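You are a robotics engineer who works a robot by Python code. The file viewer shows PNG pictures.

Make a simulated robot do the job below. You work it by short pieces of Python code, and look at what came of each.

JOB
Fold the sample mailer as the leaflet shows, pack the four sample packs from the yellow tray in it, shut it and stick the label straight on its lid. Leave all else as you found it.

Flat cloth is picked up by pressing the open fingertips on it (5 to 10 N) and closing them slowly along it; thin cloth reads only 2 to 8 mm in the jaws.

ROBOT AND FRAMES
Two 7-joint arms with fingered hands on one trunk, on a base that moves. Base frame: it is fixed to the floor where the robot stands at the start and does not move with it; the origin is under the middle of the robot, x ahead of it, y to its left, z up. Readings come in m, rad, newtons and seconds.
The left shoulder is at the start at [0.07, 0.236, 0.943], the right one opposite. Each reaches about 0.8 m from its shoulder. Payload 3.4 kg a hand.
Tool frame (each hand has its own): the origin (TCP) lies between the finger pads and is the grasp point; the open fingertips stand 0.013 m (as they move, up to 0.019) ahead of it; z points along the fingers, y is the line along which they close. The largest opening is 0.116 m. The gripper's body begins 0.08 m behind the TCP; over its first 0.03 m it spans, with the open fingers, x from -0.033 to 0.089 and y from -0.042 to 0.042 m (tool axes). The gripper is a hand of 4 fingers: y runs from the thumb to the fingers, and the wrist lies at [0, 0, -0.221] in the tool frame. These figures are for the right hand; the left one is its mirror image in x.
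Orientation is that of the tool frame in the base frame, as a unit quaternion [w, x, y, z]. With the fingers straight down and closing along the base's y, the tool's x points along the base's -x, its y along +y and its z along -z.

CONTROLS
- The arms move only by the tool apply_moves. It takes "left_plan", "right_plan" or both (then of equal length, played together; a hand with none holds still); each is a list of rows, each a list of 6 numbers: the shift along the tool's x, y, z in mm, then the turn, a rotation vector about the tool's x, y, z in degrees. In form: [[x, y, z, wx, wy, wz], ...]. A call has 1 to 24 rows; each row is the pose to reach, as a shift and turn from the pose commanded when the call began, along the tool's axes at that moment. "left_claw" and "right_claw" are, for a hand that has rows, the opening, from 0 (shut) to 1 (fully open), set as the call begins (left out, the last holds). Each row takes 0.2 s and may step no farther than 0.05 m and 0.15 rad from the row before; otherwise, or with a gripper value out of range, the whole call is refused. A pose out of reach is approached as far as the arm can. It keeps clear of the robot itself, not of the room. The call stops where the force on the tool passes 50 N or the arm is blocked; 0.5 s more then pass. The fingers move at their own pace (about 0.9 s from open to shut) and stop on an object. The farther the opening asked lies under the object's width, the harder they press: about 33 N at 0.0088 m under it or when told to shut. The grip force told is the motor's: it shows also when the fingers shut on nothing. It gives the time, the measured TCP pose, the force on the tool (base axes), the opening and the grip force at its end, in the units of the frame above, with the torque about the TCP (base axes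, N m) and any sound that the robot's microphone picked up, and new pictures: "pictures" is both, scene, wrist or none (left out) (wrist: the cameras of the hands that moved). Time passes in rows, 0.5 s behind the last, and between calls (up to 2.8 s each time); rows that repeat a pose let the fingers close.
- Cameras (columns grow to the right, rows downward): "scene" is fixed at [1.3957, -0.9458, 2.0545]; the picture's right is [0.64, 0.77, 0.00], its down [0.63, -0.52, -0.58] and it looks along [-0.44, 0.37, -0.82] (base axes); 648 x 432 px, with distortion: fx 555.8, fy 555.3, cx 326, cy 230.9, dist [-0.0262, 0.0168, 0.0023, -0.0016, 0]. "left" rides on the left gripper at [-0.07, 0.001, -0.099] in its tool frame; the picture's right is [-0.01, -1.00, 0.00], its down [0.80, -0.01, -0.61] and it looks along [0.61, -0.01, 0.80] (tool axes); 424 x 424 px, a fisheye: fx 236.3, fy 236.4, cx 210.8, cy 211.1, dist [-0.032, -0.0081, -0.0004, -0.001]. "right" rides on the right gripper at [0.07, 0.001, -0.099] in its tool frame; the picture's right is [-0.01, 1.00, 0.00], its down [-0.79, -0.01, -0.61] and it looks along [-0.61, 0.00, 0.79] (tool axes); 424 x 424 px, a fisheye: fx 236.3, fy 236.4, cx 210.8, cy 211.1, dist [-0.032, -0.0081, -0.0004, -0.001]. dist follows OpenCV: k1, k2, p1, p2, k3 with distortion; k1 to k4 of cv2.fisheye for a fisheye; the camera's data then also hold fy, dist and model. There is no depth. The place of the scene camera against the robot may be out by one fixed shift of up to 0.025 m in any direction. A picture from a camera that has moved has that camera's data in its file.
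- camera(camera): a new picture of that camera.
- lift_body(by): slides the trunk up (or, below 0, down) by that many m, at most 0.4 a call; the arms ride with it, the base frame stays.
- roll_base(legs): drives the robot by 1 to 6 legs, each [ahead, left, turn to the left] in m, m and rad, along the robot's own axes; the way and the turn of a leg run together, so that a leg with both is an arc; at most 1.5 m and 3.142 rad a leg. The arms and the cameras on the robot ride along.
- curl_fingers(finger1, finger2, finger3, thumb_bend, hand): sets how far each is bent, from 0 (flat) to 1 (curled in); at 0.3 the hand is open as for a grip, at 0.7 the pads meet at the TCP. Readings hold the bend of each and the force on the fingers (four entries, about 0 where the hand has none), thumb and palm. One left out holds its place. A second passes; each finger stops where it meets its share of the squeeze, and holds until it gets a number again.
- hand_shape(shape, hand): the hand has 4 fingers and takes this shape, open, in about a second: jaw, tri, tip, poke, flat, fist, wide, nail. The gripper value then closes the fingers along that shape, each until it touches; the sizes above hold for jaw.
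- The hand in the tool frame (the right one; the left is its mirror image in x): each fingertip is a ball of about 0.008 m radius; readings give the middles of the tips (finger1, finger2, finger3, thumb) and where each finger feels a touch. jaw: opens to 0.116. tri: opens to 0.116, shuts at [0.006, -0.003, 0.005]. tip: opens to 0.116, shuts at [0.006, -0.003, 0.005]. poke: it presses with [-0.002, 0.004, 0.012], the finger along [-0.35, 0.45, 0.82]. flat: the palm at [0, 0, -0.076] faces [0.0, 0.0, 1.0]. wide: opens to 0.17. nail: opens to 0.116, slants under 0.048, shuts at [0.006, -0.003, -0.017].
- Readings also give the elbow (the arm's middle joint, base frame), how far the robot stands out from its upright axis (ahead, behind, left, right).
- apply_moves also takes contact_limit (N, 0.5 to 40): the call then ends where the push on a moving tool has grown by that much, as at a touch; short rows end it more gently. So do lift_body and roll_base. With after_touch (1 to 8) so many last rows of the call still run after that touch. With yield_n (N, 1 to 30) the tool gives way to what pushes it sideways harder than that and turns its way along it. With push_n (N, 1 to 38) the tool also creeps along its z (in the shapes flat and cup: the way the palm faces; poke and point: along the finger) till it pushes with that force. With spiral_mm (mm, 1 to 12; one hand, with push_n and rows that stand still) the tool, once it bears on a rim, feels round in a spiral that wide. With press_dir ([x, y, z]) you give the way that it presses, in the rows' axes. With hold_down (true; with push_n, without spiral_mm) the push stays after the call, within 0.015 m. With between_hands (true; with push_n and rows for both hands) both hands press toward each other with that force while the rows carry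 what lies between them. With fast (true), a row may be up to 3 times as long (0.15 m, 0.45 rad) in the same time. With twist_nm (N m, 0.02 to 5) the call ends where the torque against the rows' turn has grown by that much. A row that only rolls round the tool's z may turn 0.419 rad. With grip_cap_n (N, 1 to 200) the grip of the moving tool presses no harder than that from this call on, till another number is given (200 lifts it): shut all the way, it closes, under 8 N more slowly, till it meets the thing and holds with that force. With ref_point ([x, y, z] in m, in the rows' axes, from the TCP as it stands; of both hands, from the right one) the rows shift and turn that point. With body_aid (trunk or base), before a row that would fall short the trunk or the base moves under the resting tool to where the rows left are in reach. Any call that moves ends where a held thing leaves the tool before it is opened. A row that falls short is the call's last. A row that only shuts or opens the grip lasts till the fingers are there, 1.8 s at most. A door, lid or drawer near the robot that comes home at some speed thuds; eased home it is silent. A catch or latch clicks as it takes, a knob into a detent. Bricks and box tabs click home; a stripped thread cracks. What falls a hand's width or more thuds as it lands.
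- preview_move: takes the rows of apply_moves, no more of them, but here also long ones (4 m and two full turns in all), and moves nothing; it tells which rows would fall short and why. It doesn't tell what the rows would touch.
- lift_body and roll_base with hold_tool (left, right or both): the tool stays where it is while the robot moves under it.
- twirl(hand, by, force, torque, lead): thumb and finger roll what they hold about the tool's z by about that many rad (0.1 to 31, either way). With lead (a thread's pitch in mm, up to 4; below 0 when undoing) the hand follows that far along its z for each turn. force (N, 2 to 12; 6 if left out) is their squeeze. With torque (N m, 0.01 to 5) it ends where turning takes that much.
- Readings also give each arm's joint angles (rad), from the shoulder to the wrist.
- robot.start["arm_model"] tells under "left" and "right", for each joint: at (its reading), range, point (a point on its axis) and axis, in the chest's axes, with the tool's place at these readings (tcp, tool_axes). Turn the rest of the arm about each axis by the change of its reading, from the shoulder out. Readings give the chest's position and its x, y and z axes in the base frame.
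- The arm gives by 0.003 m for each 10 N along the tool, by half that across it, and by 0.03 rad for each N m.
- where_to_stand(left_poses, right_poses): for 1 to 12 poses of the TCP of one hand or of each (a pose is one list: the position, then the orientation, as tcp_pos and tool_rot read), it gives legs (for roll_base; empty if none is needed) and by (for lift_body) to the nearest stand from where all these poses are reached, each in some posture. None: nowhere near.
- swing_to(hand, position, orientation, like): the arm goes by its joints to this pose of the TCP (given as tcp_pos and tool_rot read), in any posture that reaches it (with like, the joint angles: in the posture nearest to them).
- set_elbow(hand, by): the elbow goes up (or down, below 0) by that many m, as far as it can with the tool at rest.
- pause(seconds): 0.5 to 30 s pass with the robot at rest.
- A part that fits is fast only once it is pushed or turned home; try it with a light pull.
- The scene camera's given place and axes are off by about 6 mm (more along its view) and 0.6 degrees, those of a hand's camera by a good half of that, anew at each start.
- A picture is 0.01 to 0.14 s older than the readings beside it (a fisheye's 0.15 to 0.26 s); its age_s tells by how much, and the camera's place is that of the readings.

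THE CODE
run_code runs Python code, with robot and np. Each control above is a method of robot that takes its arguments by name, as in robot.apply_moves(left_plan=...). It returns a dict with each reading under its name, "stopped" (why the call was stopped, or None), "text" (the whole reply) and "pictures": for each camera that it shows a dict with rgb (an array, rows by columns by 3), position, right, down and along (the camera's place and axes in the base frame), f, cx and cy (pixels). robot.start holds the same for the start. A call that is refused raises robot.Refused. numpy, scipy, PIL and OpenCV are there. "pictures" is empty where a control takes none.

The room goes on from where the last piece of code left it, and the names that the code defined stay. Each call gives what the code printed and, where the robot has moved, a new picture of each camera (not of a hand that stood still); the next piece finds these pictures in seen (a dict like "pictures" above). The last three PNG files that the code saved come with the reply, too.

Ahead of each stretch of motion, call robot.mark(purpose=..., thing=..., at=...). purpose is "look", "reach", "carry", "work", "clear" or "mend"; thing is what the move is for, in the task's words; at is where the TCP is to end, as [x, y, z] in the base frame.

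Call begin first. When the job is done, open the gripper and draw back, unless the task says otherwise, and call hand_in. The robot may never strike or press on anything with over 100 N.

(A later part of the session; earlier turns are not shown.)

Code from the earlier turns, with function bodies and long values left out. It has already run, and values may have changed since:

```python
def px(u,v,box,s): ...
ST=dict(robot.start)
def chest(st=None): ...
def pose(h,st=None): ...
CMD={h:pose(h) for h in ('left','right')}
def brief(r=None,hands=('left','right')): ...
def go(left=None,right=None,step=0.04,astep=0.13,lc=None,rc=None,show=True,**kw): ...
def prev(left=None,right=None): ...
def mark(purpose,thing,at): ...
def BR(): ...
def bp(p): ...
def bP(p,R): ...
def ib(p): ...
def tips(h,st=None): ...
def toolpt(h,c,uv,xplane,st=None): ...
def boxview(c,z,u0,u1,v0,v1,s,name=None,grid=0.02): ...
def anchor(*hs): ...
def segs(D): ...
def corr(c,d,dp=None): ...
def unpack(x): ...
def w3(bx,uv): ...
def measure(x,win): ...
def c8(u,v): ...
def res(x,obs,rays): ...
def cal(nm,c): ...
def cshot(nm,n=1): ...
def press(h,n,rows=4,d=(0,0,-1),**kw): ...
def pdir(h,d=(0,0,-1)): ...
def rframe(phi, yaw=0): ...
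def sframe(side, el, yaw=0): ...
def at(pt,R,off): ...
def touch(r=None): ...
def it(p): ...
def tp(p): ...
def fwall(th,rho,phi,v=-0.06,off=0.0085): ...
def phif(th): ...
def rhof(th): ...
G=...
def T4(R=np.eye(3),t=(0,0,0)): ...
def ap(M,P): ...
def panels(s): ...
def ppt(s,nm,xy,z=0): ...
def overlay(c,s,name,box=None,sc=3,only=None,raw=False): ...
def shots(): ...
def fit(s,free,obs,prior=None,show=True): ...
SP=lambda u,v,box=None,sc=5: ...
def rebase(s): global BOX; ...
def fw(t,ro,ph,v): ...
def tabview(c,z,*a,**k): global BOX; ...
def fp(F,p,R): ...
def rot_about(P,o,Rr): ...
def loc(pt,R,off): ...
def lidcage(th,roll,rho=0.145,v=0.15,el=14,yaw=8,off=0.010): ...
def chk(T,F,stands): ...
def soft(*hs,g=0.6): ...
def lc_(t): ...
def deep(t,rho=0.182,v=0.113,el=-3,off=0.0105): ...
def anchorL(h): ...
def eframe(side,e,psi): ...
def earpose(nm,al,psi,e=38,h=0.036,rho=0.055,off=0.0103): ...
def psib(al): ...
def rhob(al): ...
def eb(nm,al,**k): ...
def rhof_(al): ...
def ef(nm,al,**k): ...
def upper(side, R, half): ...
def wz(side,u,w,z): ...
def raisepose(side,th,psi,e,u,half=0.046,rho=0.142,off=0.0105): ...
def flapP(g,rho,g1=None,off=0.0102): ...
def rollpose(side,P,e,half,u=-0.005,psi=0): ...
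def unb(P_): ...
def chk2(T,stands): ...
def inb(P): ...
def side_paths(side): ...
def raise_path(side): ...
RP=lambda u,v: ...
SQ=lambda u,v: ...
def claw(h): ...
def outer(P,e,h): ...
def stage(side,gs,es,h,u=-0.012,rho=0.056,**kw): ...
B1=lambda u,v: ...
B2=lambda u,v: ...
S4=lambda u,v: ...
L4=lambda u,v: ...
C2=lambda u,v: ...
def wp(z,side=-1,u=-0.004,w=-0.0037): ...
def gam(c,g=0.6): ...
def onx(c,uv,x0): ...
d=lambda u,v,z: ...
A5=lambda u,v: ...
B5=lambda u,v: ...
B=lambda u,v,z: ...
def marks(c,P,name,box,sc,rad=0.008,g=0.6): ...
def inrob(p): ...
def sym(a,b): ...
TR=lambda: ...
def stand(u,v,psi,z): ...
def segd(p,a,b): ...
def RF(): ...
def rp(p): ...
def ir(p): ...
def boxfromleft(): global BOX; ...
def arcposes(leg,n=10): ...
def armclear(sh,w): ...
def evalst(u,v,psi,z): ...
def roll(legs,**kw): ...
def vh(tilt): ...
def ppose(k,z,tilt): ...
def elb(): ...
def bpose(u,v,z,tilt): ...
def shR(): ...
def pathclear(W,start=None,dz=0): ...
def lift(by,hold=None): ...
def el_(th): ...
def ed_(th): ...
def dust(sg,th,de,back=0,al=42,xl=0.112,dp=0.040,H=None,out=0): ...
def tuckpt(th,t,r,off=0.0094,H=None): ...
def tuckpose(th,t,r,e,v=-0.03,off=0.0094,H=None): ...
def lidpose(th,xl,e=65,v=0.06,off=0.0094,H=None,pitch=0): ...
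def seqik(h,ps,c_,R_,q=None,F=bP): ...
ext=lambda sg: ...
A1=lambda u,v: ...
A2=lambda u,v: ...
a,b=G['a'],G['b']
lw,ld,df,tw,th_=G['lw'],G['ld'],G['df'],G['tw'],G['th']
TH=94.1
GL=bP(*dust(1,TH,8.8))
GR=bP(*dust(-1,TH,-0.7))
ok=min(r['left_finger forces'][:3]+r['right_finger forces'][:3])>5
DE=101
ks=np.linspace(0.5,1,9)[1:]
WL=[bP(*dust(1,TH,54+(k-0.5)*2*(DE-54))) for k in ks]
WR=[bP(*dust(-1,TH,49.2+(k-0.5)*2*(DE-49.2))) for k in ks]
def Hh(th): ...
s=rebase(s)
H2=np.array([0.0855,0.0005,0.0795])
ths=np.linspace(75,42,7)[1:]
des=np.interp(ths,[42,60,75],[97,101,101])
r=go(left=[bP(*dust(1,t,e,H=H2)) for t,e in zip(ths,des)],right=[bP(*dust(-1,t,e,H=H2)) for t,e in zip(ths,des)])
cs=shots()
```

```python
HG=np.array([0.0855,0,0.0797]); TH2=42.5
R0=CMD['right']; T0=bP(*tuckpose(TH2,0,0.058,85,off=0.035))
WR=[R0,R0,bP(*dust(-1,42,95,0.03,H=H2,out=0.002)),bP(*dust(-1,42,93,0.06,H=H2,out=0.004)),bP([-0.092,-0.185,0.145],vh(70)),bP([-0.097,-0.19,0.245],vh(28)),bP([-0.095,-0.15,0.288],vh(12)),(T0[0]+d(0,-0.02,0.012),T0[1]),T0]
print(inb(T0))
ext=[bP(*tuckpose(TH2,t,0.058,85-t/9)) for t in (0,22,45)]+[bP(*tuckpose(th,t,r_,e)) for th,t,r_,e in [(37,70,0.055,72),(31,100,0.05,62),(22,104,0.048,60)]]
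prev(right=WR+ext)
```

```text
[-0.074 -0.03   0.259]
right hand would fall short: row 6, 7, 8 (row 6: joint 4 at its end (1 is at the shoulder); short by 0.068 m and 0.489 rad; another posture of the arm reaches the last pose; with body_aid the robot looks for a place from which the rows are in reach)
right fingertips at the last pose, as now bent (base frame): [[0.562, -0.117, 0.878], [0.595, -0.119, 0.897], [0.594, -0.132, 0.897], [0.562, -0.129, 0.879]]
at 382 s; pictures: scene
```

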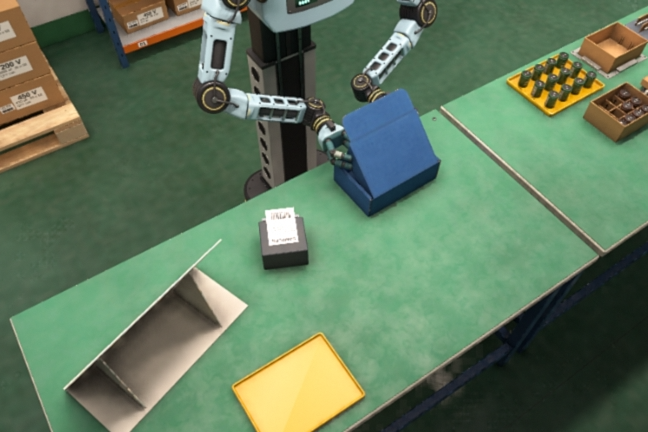

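```python
WR=[R0,R0,bP(*dust(-1,42,95,0.03,H=H2,out=0.002)),bP(*dust(-1,42,93,0.057,H=H2,out=0.004)),bP([-0.085,-0.185,0.128],vh(80)),bP([-0.045,-0.2,0.14],vh(55)),bP([-0.025,-0.2,0.18],vh(30)),bP([-0.03,-0.19,0.25],vh(12)),bP([-0.055,-0.14,0.277],vh(7)),(T0[0]+d(0,-0.02,0.012),T0[1]),T0]
prev(right=WR+ext)
c_,R_=chest(); print(seqik('right',[(str(i),w) for i,w in enumerate(WR+ext)],c_,R_,F=lambda p,R:(p,R)))
```

```text
every row is in reach
right fingertips at the last pose, as now bent (base frame): [[0.562, -0.117, 0.878], [0.595, -0.119, 0.897], [0.594, -0.132, 0.897], [0.562, -0.129, 0.879]]
0:0.79(j4) 1:0.79(j4) 2:0.73(j4) 3:0.68(j4) 4:0.43(j4) 5:0.22(j4) 6:0.26(j4) 7:0.42(j4) 8:0.44(j4) 9:0.54(j4) 10:0.58(j6) 11:0.53(j4) 12:0.45(j4) 13:0.41(j4) 14:0.37(j4) 15:0.42(j4) 16:0.47(j4)
at 382 s; pictures: scene
```

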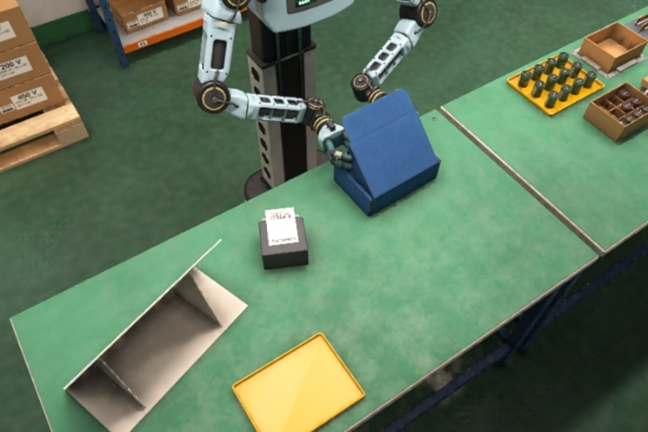

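```python
mark('reach','tuck flap of the lid',T0[0])
r=go(right=WR[1:],rc=0.22,step=[0.04,0.02,0.03,0.035,0.04,0.04,0.04,0.04,0.04,0.02])
brief(r,['left']); print(ST['right_joint angles'],ST['chest position'])
cs=shots(); s.update(dR=89)
overlay(cs['scene'],s,'a.png',(270,50,500,260),5)
overlay(gam(cs['right']),s,'b.png',None,2.5)
```

```text
t=388.6 stopped=None
  right [ 0.6052 -0.1265  1.0619] z [ 0.084 -0.006 -0.996] x [-0.992  0.092 -0.084] F [-0.4, 0.0, 0.2] w 0.0246 g 0.1 ff [0.1, 0.0, 0.0, 0.1, 0.0, 0.0] err [ 3.8 -2.9  1.7]
  > right joints allow a turn about the tool's z of: [3.142, -2.793]
t=388.6 stopped=None
  left [0.6597 0.0119 0.926 ] z [ 1.    -0.01  -0.004] x [0.005 0.083 0.997] F [-0.9, -0.5, 2.8] w 0.0012 g 19.6 ff [15.8, 22.9, 20.5, 0.0, 17.8, 0.1] err [ 0.3 -2.2 -0.5]
  > right joints allow a turn about the tool's z of: [3.142, -2.793]
[1.3, 0.433, -1.325, 1.93, 1.295, -1.763, -0.148] [0.2046, -0.0542, 1.2875]
at 389 s; pictures: scene, right, a.png, b.png
```

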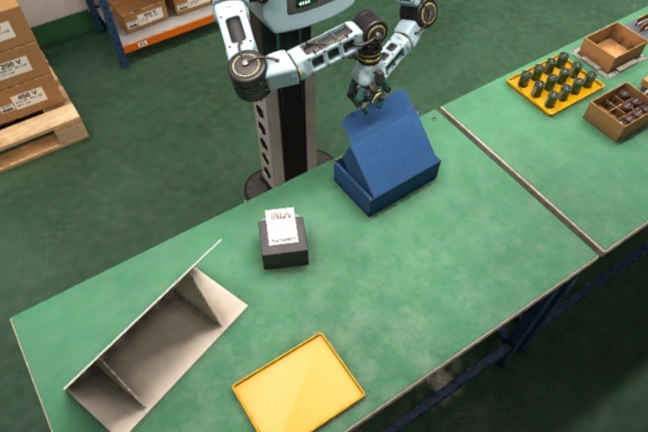

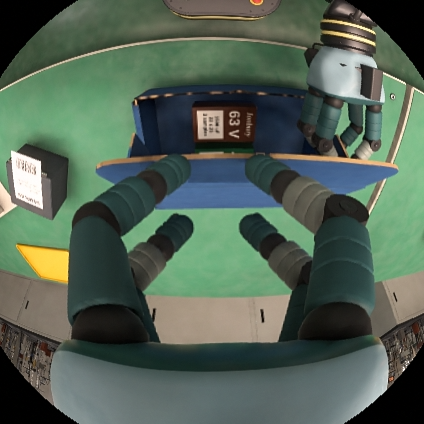

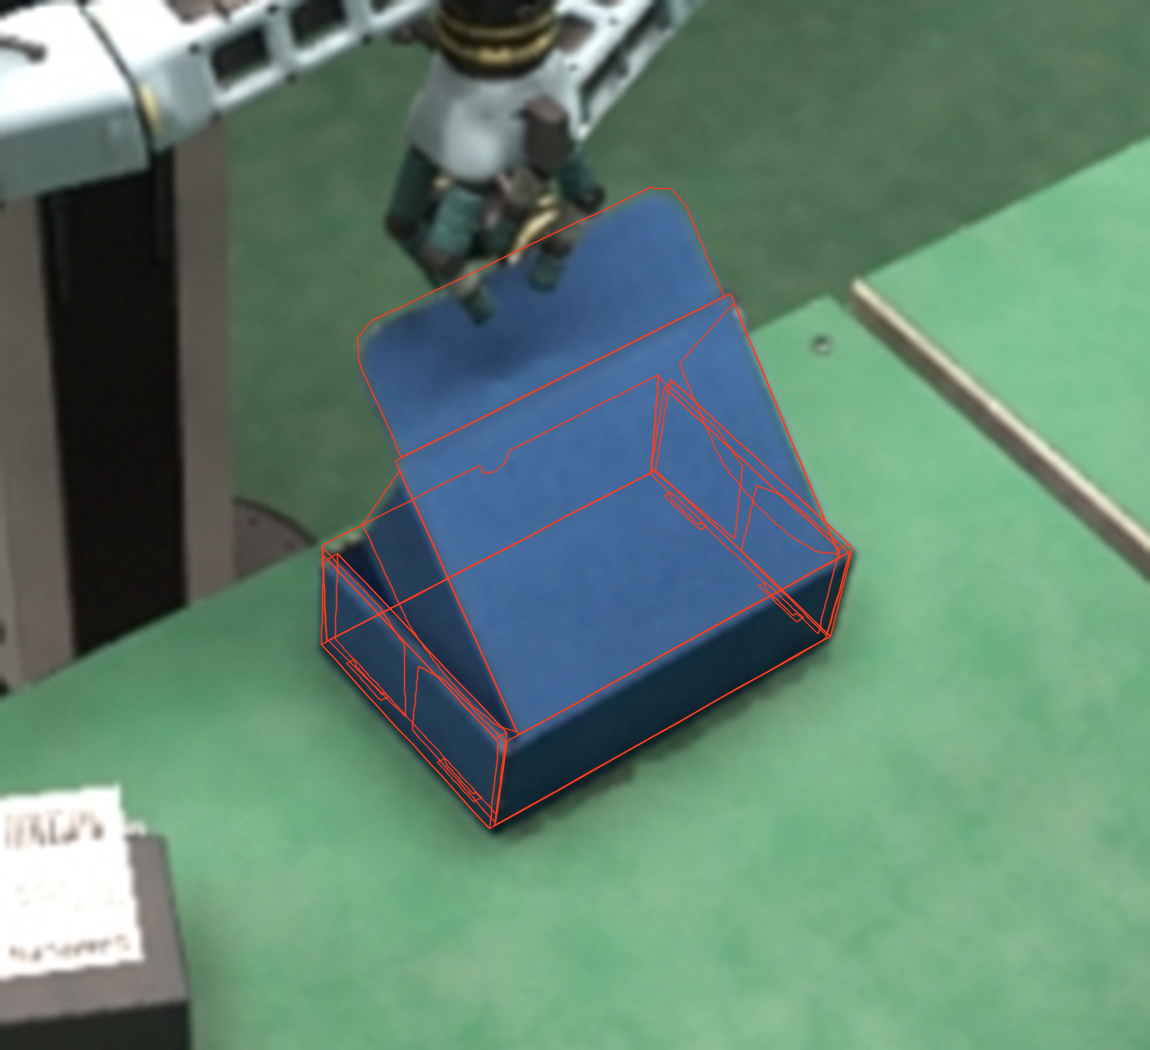

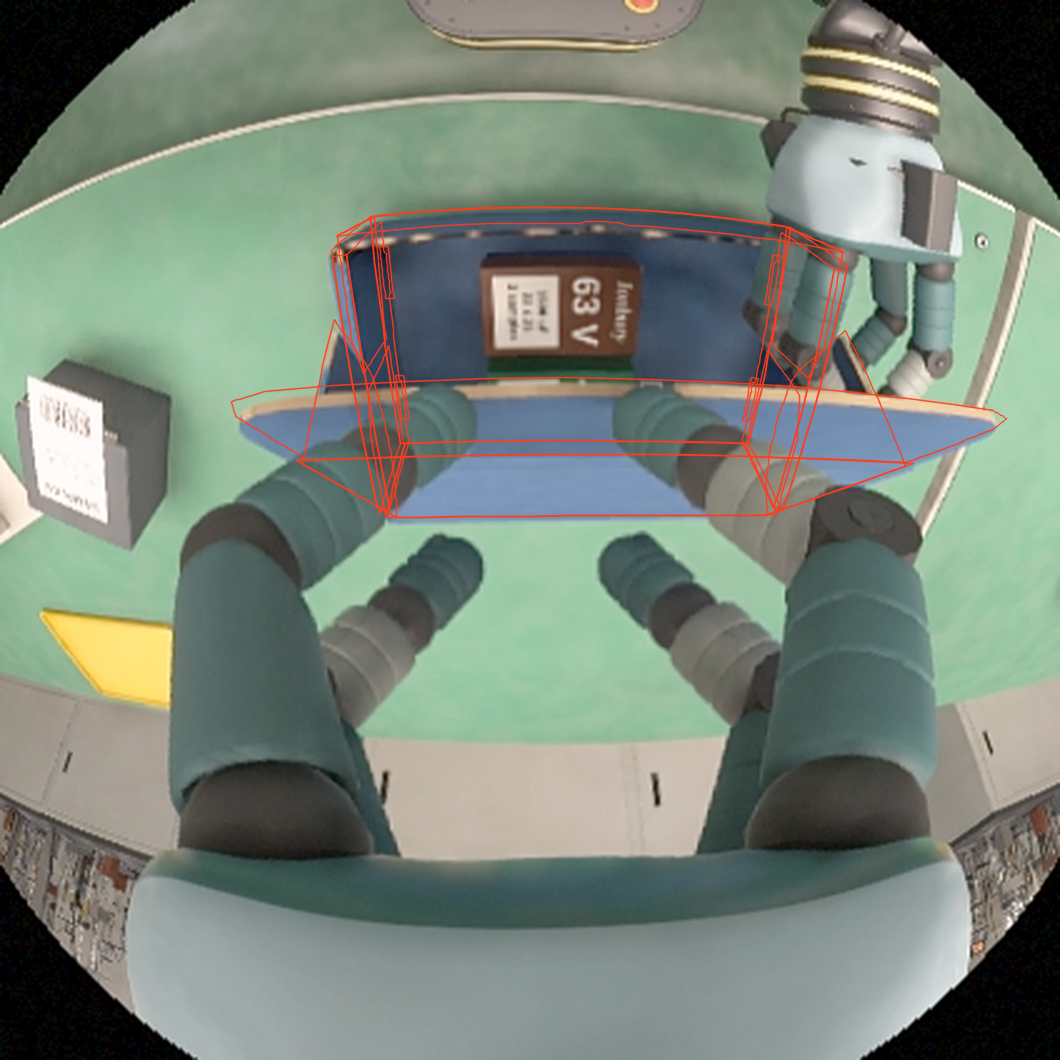

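```python
cr=cshot('right',4); cc=cshot('scene',4)
overlay(gam(cr),s,'a.png',(85,70,245,220),7,raw=True)
overlay(gam(cr),s,'b.png',(250,70,410,220),7,raw=True)
overlay(gam(cc),s,'c.png',(325,80,450,220),8,raw=True)
```

```text
at 389 s; pictures: a.png, b.png, c.png
```

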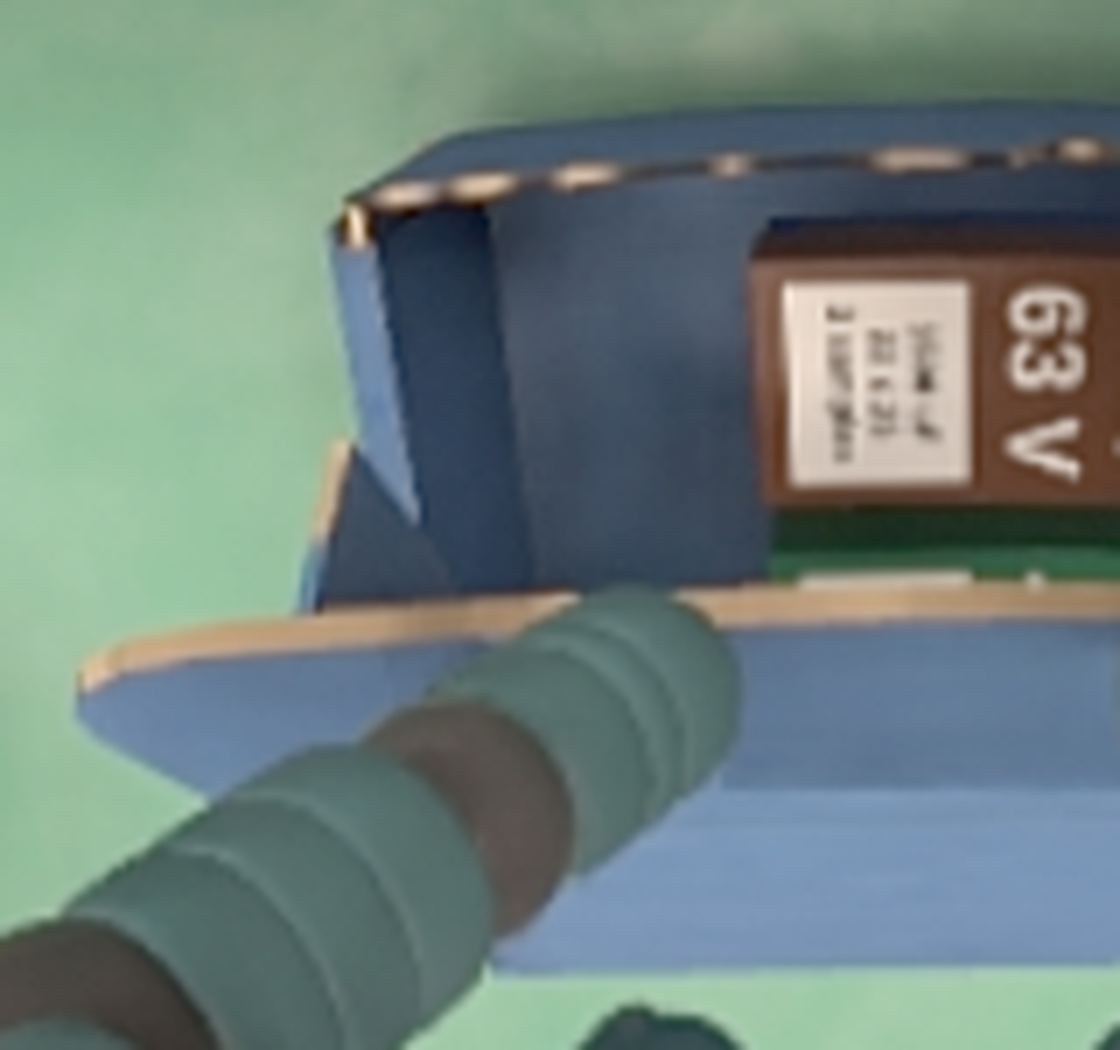

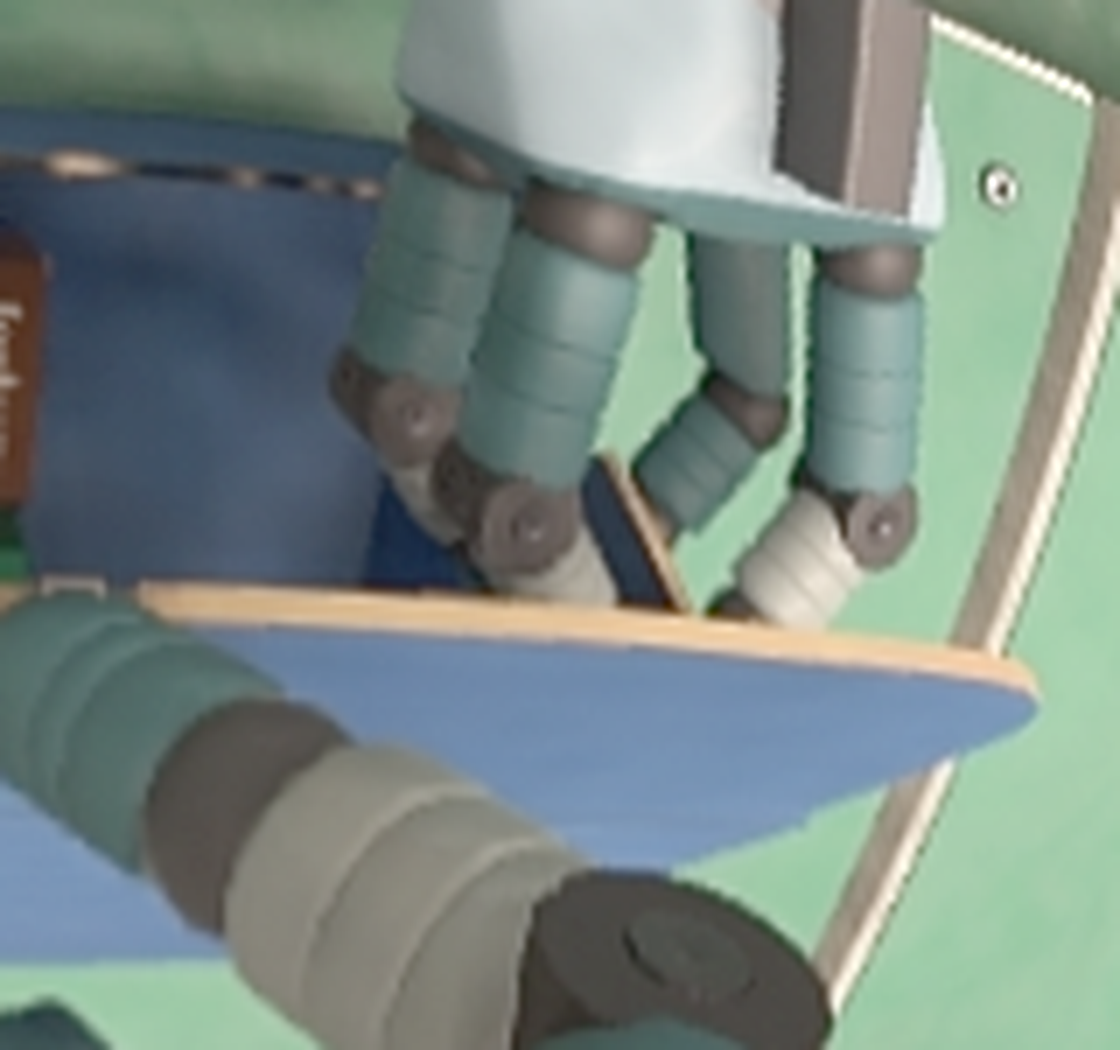

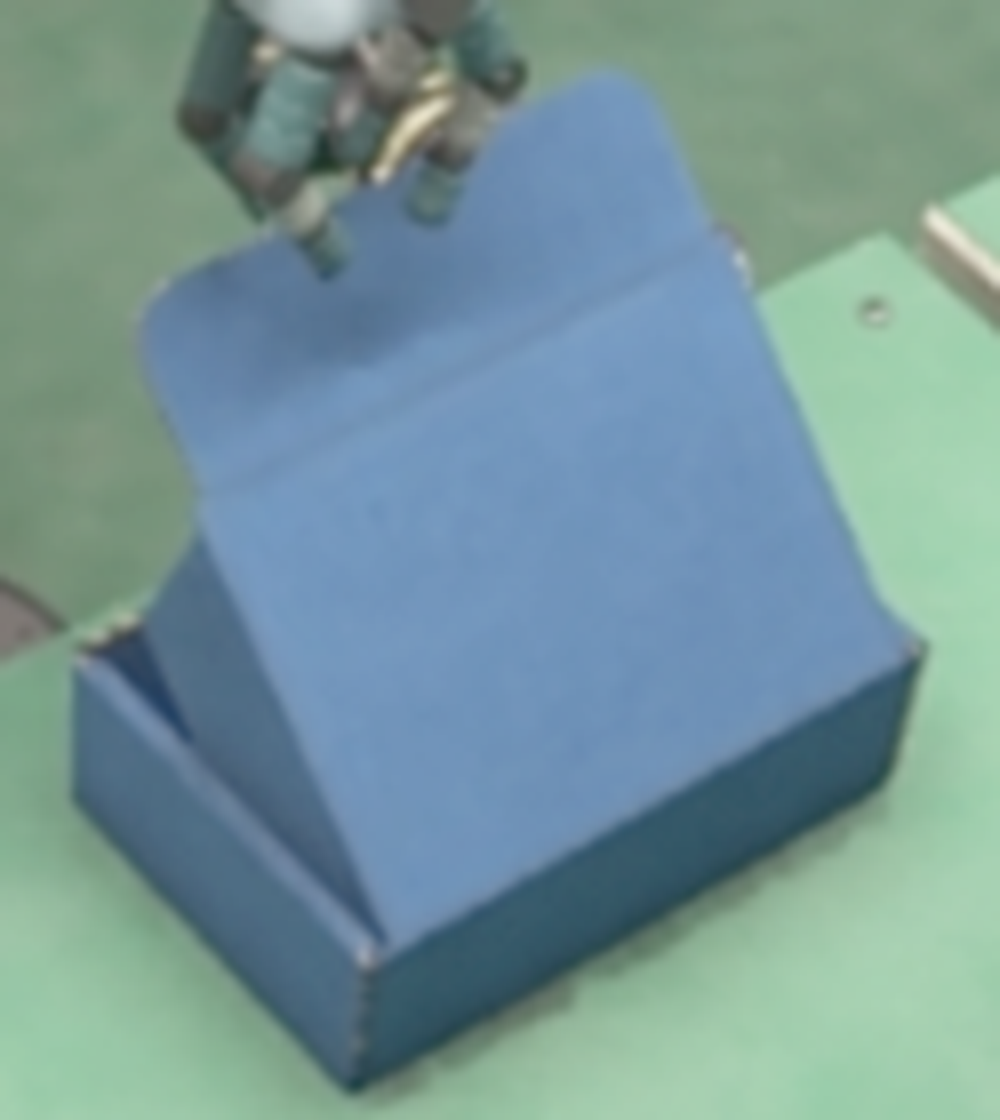

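```python
A1=lambda u,v:px(u,v,(85,70),7); A2=lambda u,v:px(u,v,(250,70),7); A3=lambda u,v:px(u,v,(325,80),8)
hf,bw,hb=G['hf'],G['bw'],G['hb']
obs=[(cr,'f',[(hf,-bw),(hf,bw)],A1(590,176)),(cr,'f',[(hf,-bw),(hf,bw)],A1(915,158)),(cr,'f',[(hf,-bw),(hf,bw)],A2(320,182)),(cr,'f',(hf,bw),A1(355,203)),
(cr,'base',[(-a-.0014,-b),(-a-.0014,b)],A1(600,118)),(cr,'base',[(-a-.0014,-b),(-a-.0014,b)],A1(950,102)),(cr,'base',[(-a-.0014,-b),(-a-.0014,b)],A2(350,134)),
(cr,'t',[(th_,-tw),(th_,tw)],A1(400,625)),(cr,'t',[(th_,-tw),(th_,tw)],A1(950,600)),(cr,'t',[(th_,-tw),(th_,tw)],A2(700,632)),
(cr,'t',[(0,-tw),(0,tw)],A1(950,785)),(cr,'l',[(0,-lw),(0,lw)],A1(900,968)),(cr,'dR',(df,0.135),A1(345,442)),(cr,'dL',(df,-0.135),A2(607,455)),
(cc,'base',(a,-b),A3(352,1088)),(cc,'base',(-a,-b),A3(75,797)),(cc,'base',(a,b),A3(885,780)),(cc,'l',(ld,-lw),A3(200,497)),(cc,'l',(ld,lw),A3(718,232)),(cc,'l',(0,-lw),A3(388,945)),(cc,'b',(hb,bw),A3(920,650))]
s2=fit(s,['u','v','yaw','f','b','l','t','dL','dR'],obs)
Pn=panels(s2)
for k,xy in [('l',(0,0)),('l',(ld,0)),('t',(th_,0)),('f',(hf,0))]: print(k,xy,ib(ap(Pn[k][0],[xy[0],xy[1],0])).round(4))
print(inb(pose('left')), np.array([ib(t) for t in tips('right')]).round(4))
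```

```text
{'u': 0.0035, 'v': 0.0, 'yaw': 0.6784, 'f': 85.4545, 'b': 88.0502, 'l': 50.8005, 't': -1.6708, 'dL': 94.5493, 'dR': 88.8807}
res [-0.3  0.1  0.6 -1.4 -0.3  0.4  0.3  0.1  0.3 -0.1 -0.3 -1.  -0.3 -0.1 -1.9  0.  -2.   0.2  0.7  0.6  0.4  1.1 -0.1 -0.3  1.4  1.2  0.4  1.6 -0.1  0.9 -0.6]
l (0, 0) [0.0896 0.0011 0.0802]
l (0.1638, 0) [-0.0338 -0.0004  0.1879]
t (0.0725, 0) [-0.087  -0.001   0.2372]
f (0.079, 0) [-0.0862 -0.001   0.0798]
[-0.028  0.11   0.125] [[-0.0875 -0.0113  0.2539]
 [-0.05   -0.0121  0.2569]
 [-0.0508 -0.0528  0.2565]
 [-0.0874 -0.0528  0.2541]]
at 389 s; pictures: none, as the robot has not moved
```

```python
s=rebase(s2); HG=np.array([0.0858,0,0.080]); TH2=41.2
W=[bP(*tuckpose(TH2,0,0.058,85,off=0.016))]+[bP(*tuckpose(TH2,t,0.058,85-t/9)) for t in (0,5,11,18,25,32,39,45)]
mark('work','tuck flap of the lid',W[-1][0])
r=go(right=W,step=0.012); brief(r,['left']); print(r['left_torque']); touch()
print(np.array([ib(t) for t in tips('right')]).round(4), tuckpt(TH2,45,0.058).round(4))
cs=shots(); s.update(t=45)
overlay(cs['scene'],s,'a.png',(270,50,500,260),5)
overlay(gam(cs['right']),s,'b.png',None,2.5)
```

```text
t=391.2 stopped=None
  right [ 0.5667 -0.1225  0.9984] z [ 0.181 -0.009 -0.983] x [-0.98   0.081 -0.181] F [1.8, -0.9, 5.6] w 0.0256 g 0.1 ff [0.1, 5.4, 0.0, 0.1, 0.0, 0.1] err [ 3.2 -1.   1.8]
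  > right joints allow a turn about the tool's z of: [3.316, -3.142]
t=391.2 stopped=None
  left [0.66   0.0127 0.9268] z [ 1.    -0.01   0.005] x [-0.004  0.083  0.997] F [-0.5, -0.9, -5.1] w 0.0006 g 20.4 ff [13.6, 24.9, 22.6, 0.0, 15.1, 0.0] err [ 0.6 -1.4  0.3]
  > right joints allow a turn about the tool's z of: [3.316, -3.142]
[0.03, -0.37, -0.01]
['left_touch: [[-0.0184, 0.0012, 0.0045], [0.0187, 0.0012, 0.0046], [0.0182, -0.0026, 0.004], [-0.019, -0.0013, 0.0026]]', 'right_touch: [-, [-0.0139, 0.0212, 0.0127], -, -]']
[[-0.1292 -0.0094  0.1888]
 [-0.0925 -0.0111  0.1968]
 [-0.093  -0.0514  0.1967]
 [-0.1293 -0.0509  0.1888]] [-0.0959  0.      0.1934]
at 391 s; pictures: scene, right, left, a.png, b.png
```

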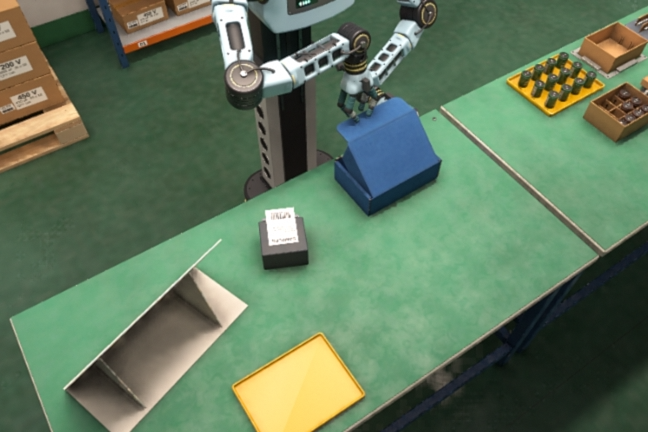

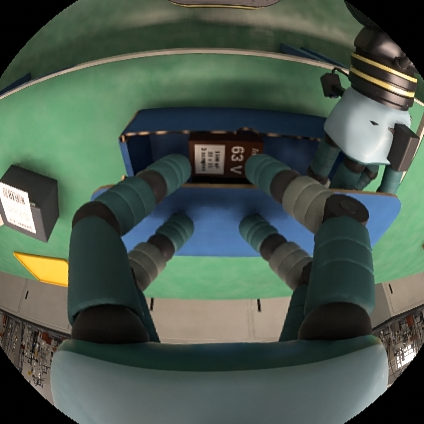

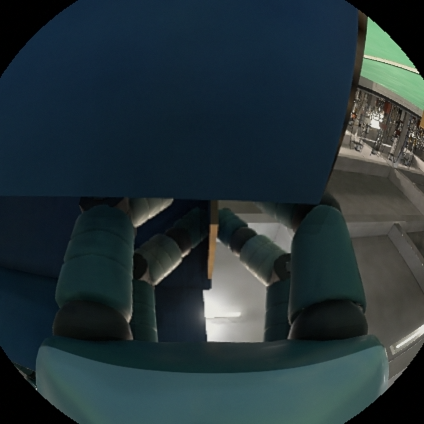

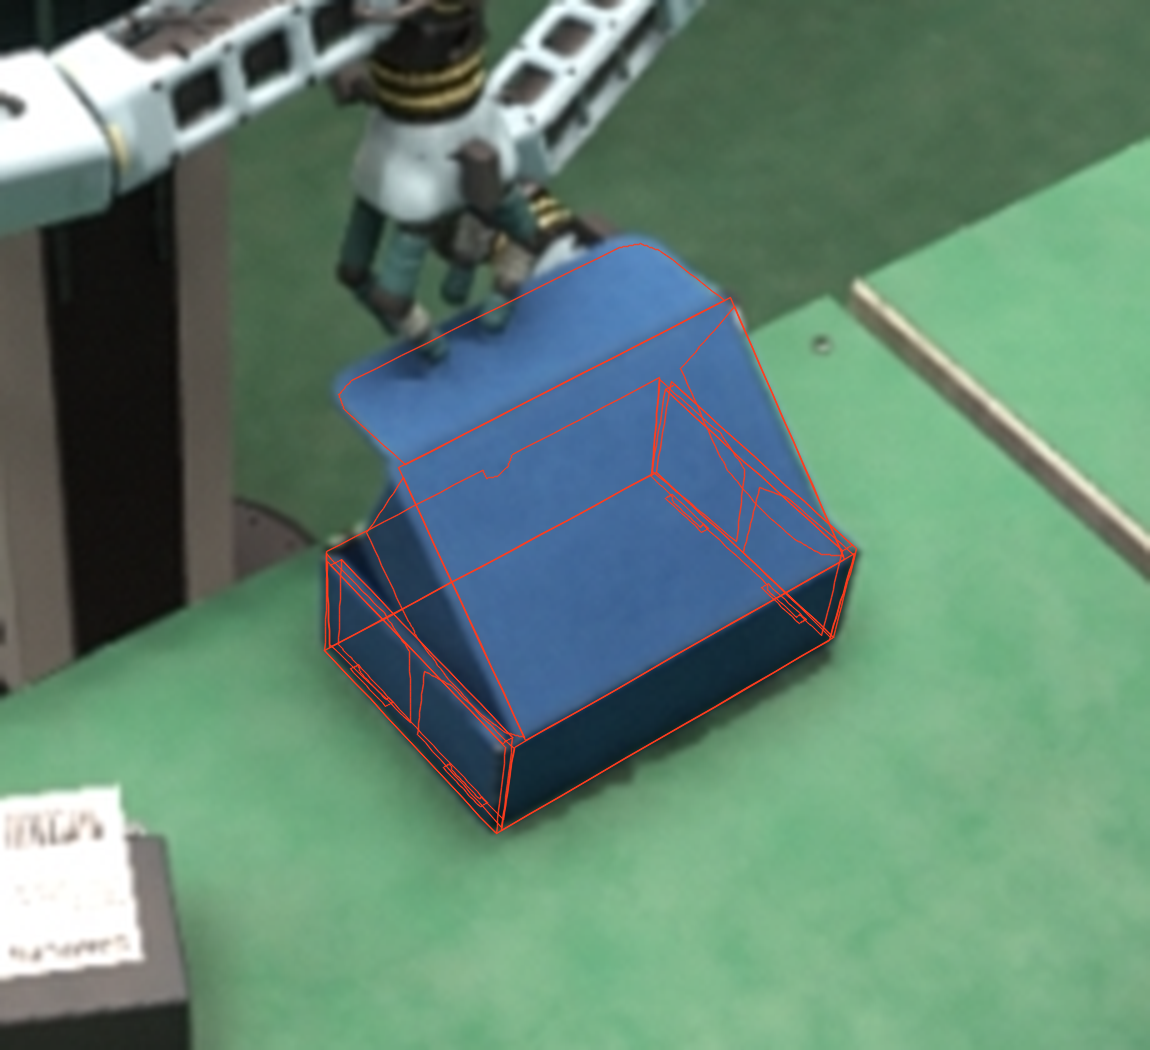

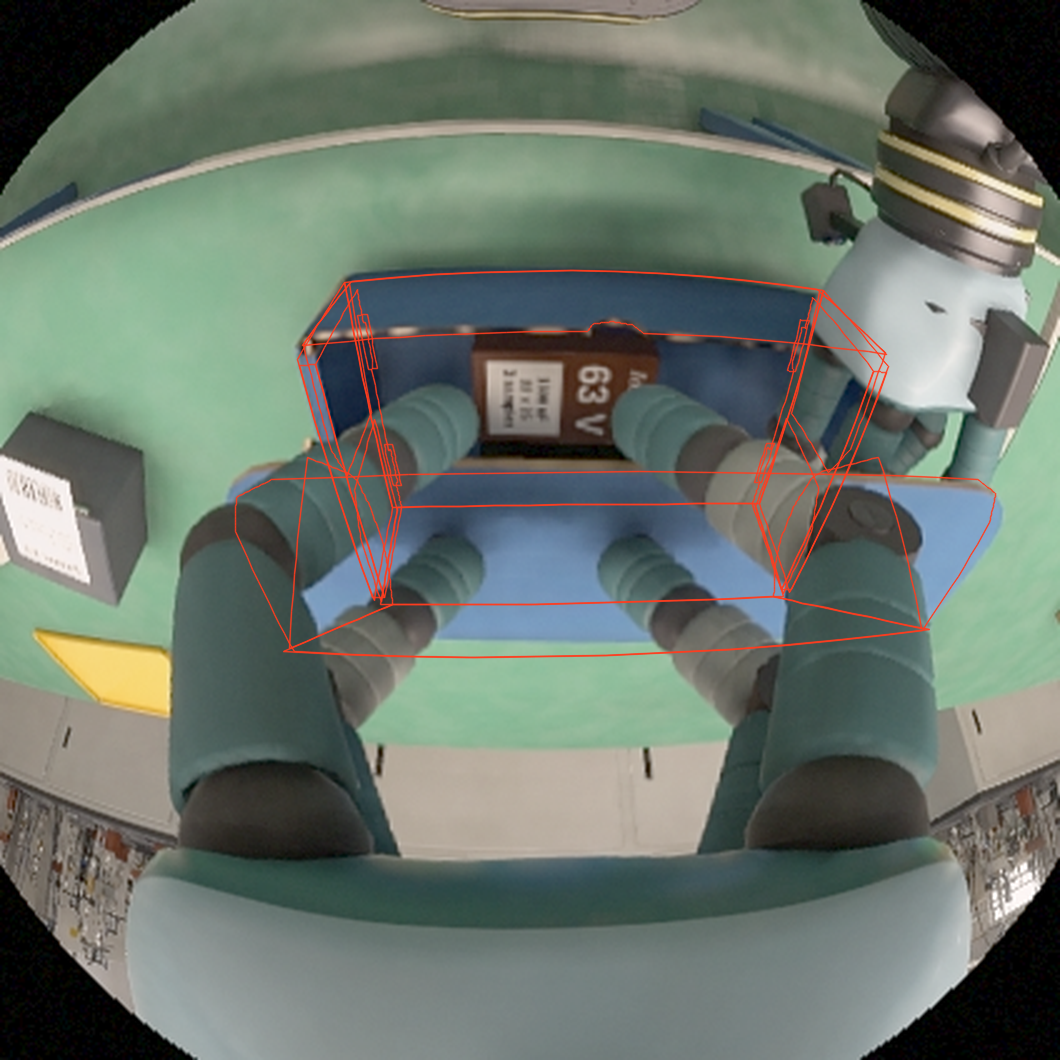

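```python
cr=cshot('right',4); cc=cshot('scene',4)
overlay(gam(cr),s,'a.png',(85,100,255,270),6,raw=True)
overlay(gam(cr),s,'b.png',(254,100,424,270),6,raw=True)
overlay(gam(cc),s,'c.png',(325,80,450,220),8,raw=True)
```

```text
at 391 s; pictures: a.png, b.png, c.png
```

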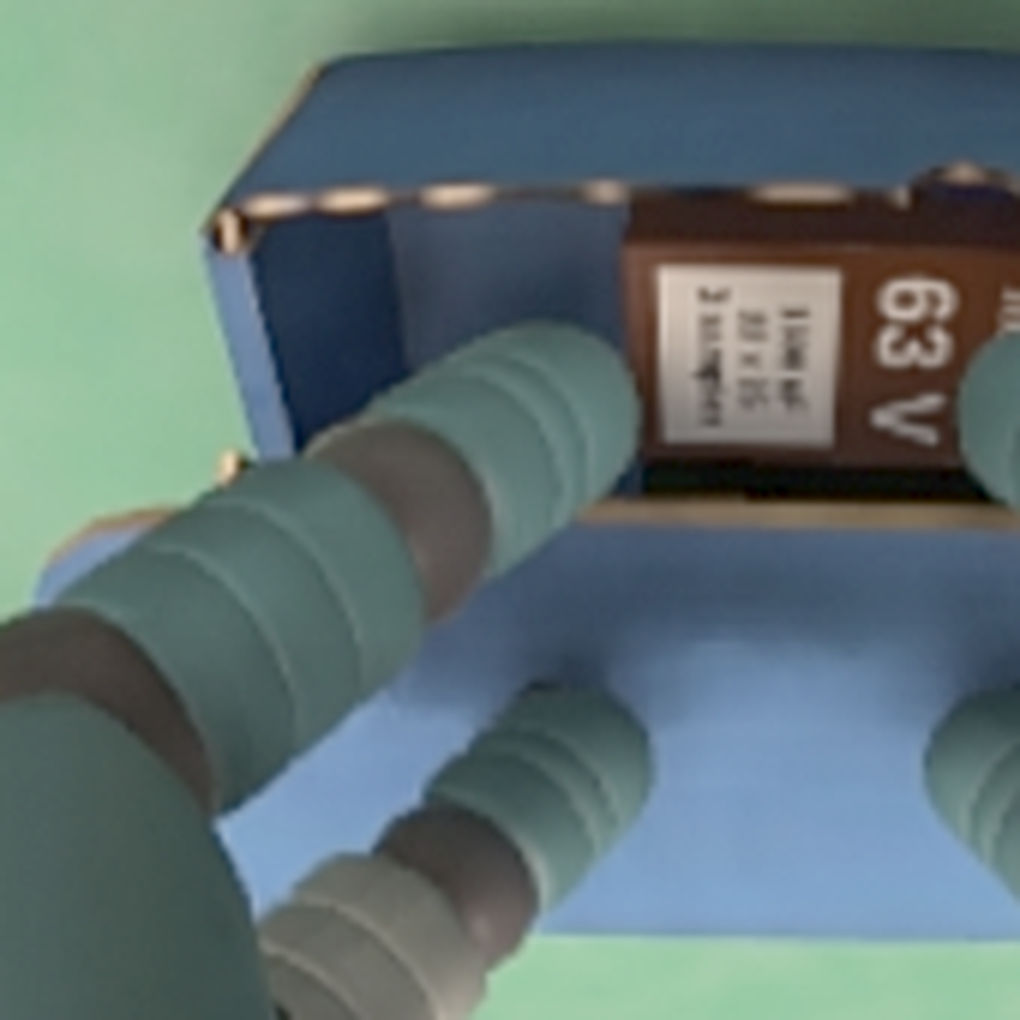

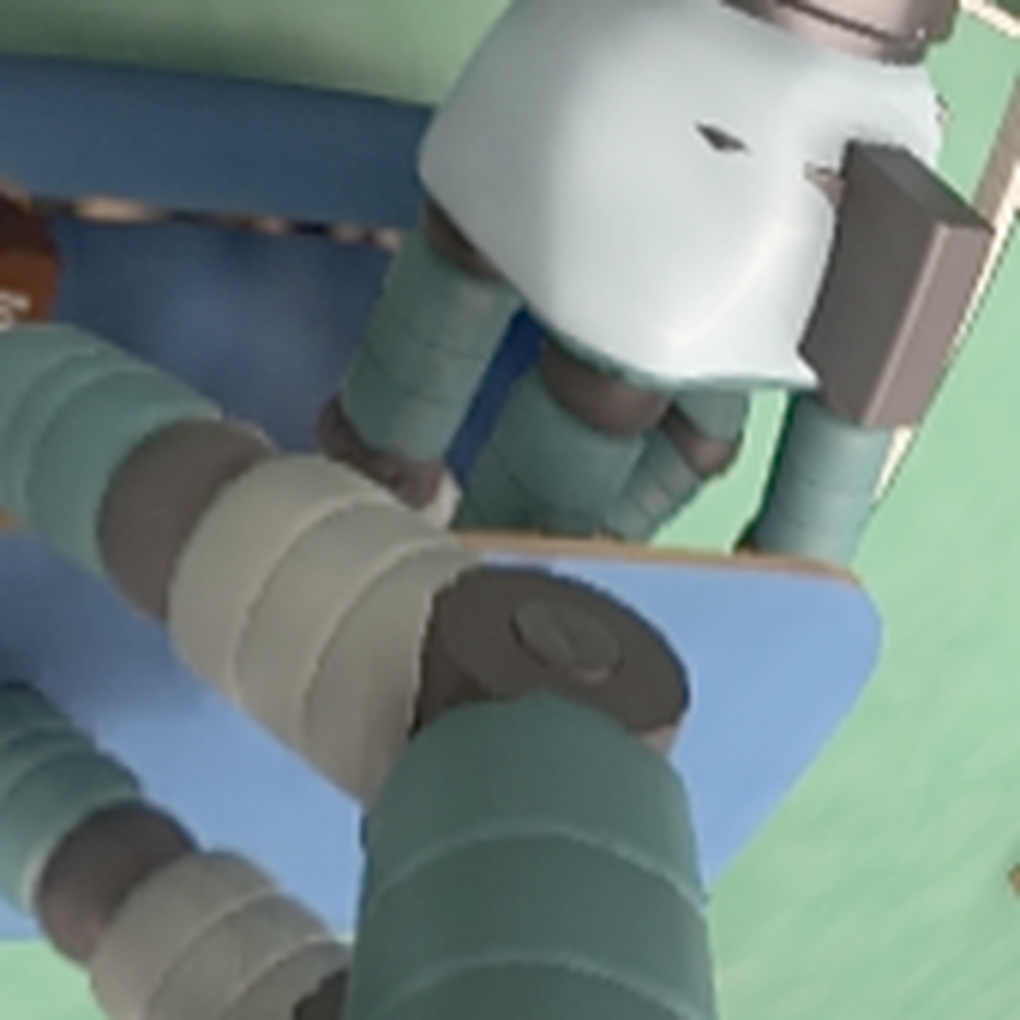

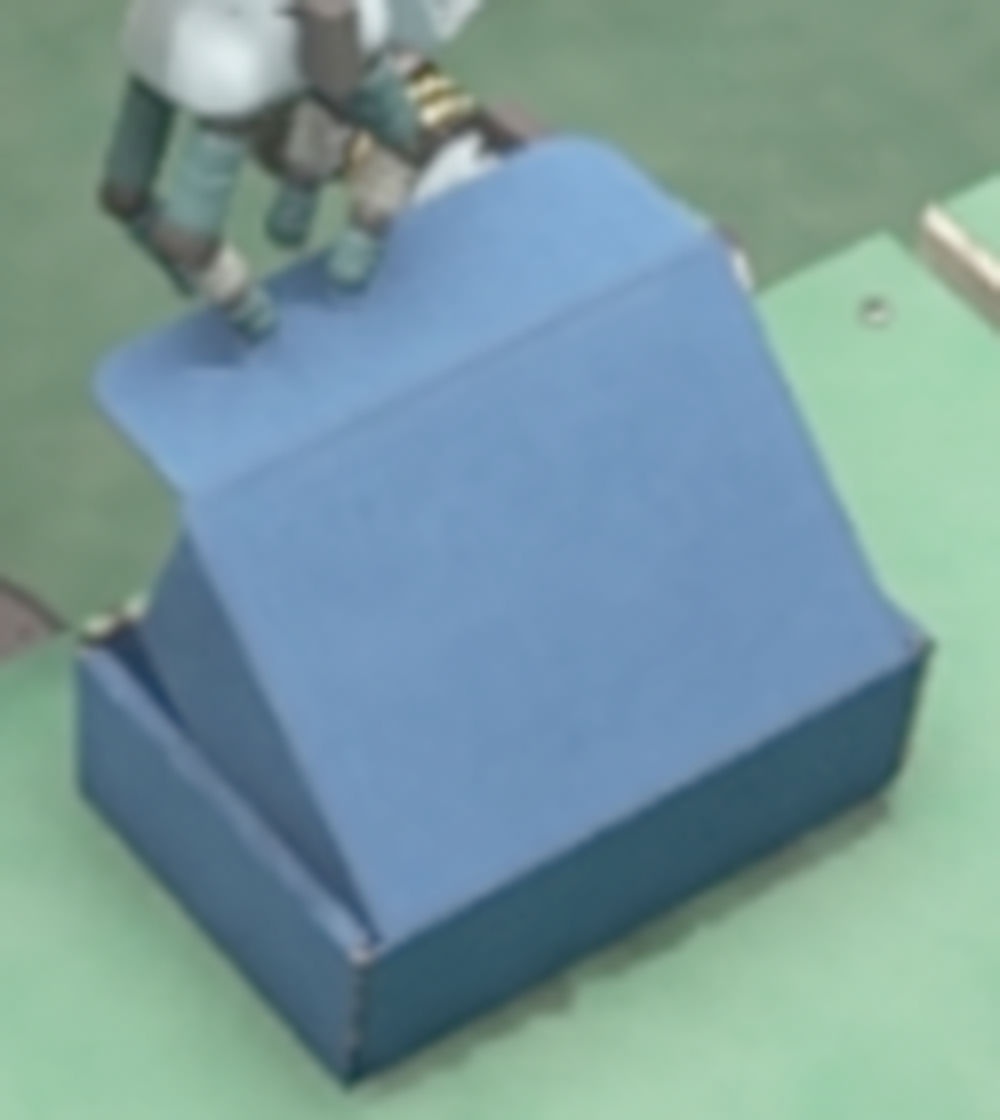

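```python
HG2=np.array([0.083,0,0.080])
W=[bP(*tuckpose(TH2,t,0.058,85-t/9,H=HG+(HG2-HG)*k)) for t,k in ((50,0.3),(55,0.6),(60,0.9),(63,1))]
r=go(right=W,step=0.012,contact_limit=5); brief(r,['left']); print(r['left_torque']); touch()
print(np.array([ib(t) for t in tips('right')]).round(4), tuckpt(TH2,63,0.058,H=HG2).round(4))
cr=cshot('right',4); cc=cshot('scene',4); s.update(t=58,l=52)
overlay(gam(cr),s,'a.png',(85,100,424,290),3.3)
overlay(gam(cc),s,'c.png',(325,80,450,220),8)
```

```text
t=392.6 stopped=None
  right [ 0.565  -0.1226  0.9804] z [ 0.211 -0.01  -0.978] x [-0.975  0.073 -0.211] F [0.7, 0.7, 6.1] w 0.0255 g 0.2 ff [0.0, 5.1, 0.7, 0.1, 0.1, 0.0] err [ 3.2 -1.2  2.9]
  > right joints allow a turn about the tool's z of: [3.316, -3.142]
t=392.6 stopped=None
  left [0.6601 0.0128 0.9269] z [ 1.    -0.01   0.005] x [-0.004  0.086  0.996] F [-1.1, -1.8, -4.6] w 0.0006 g 20.4 ff [13.3, 25.0, 22.3, 0.0, 15.0, 0.0] err [ 0.7 -1.3  0.4]
  > right joints allow a turn about the tool's z of: [3.316, -3.142]
[0.07, -0.41, 0.0]
['left_touch: [[-0.0181, 0.0011, 0.0042], [0.0189, 0.001, 0.0054], [0.0182, -0.0021, 0.0052], [-0.0176, -0.0023, 0.0024]]', 'right_touch: [-, [-0.023, 0.0228, 0.0122], [-0.0225, -0.023, 0.0139], -]']
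[[-0.1308 -0.0098  0.1703]
 [-0.0945 -0.0098  0.1786]
 [-0.0945 -0.0515  0.1793]
 [-0.1305 -0.0513  0.1703]] [-0.0976  0.      0.1751]
at 393 s; pictures: scene, right, a.png, c.png
```

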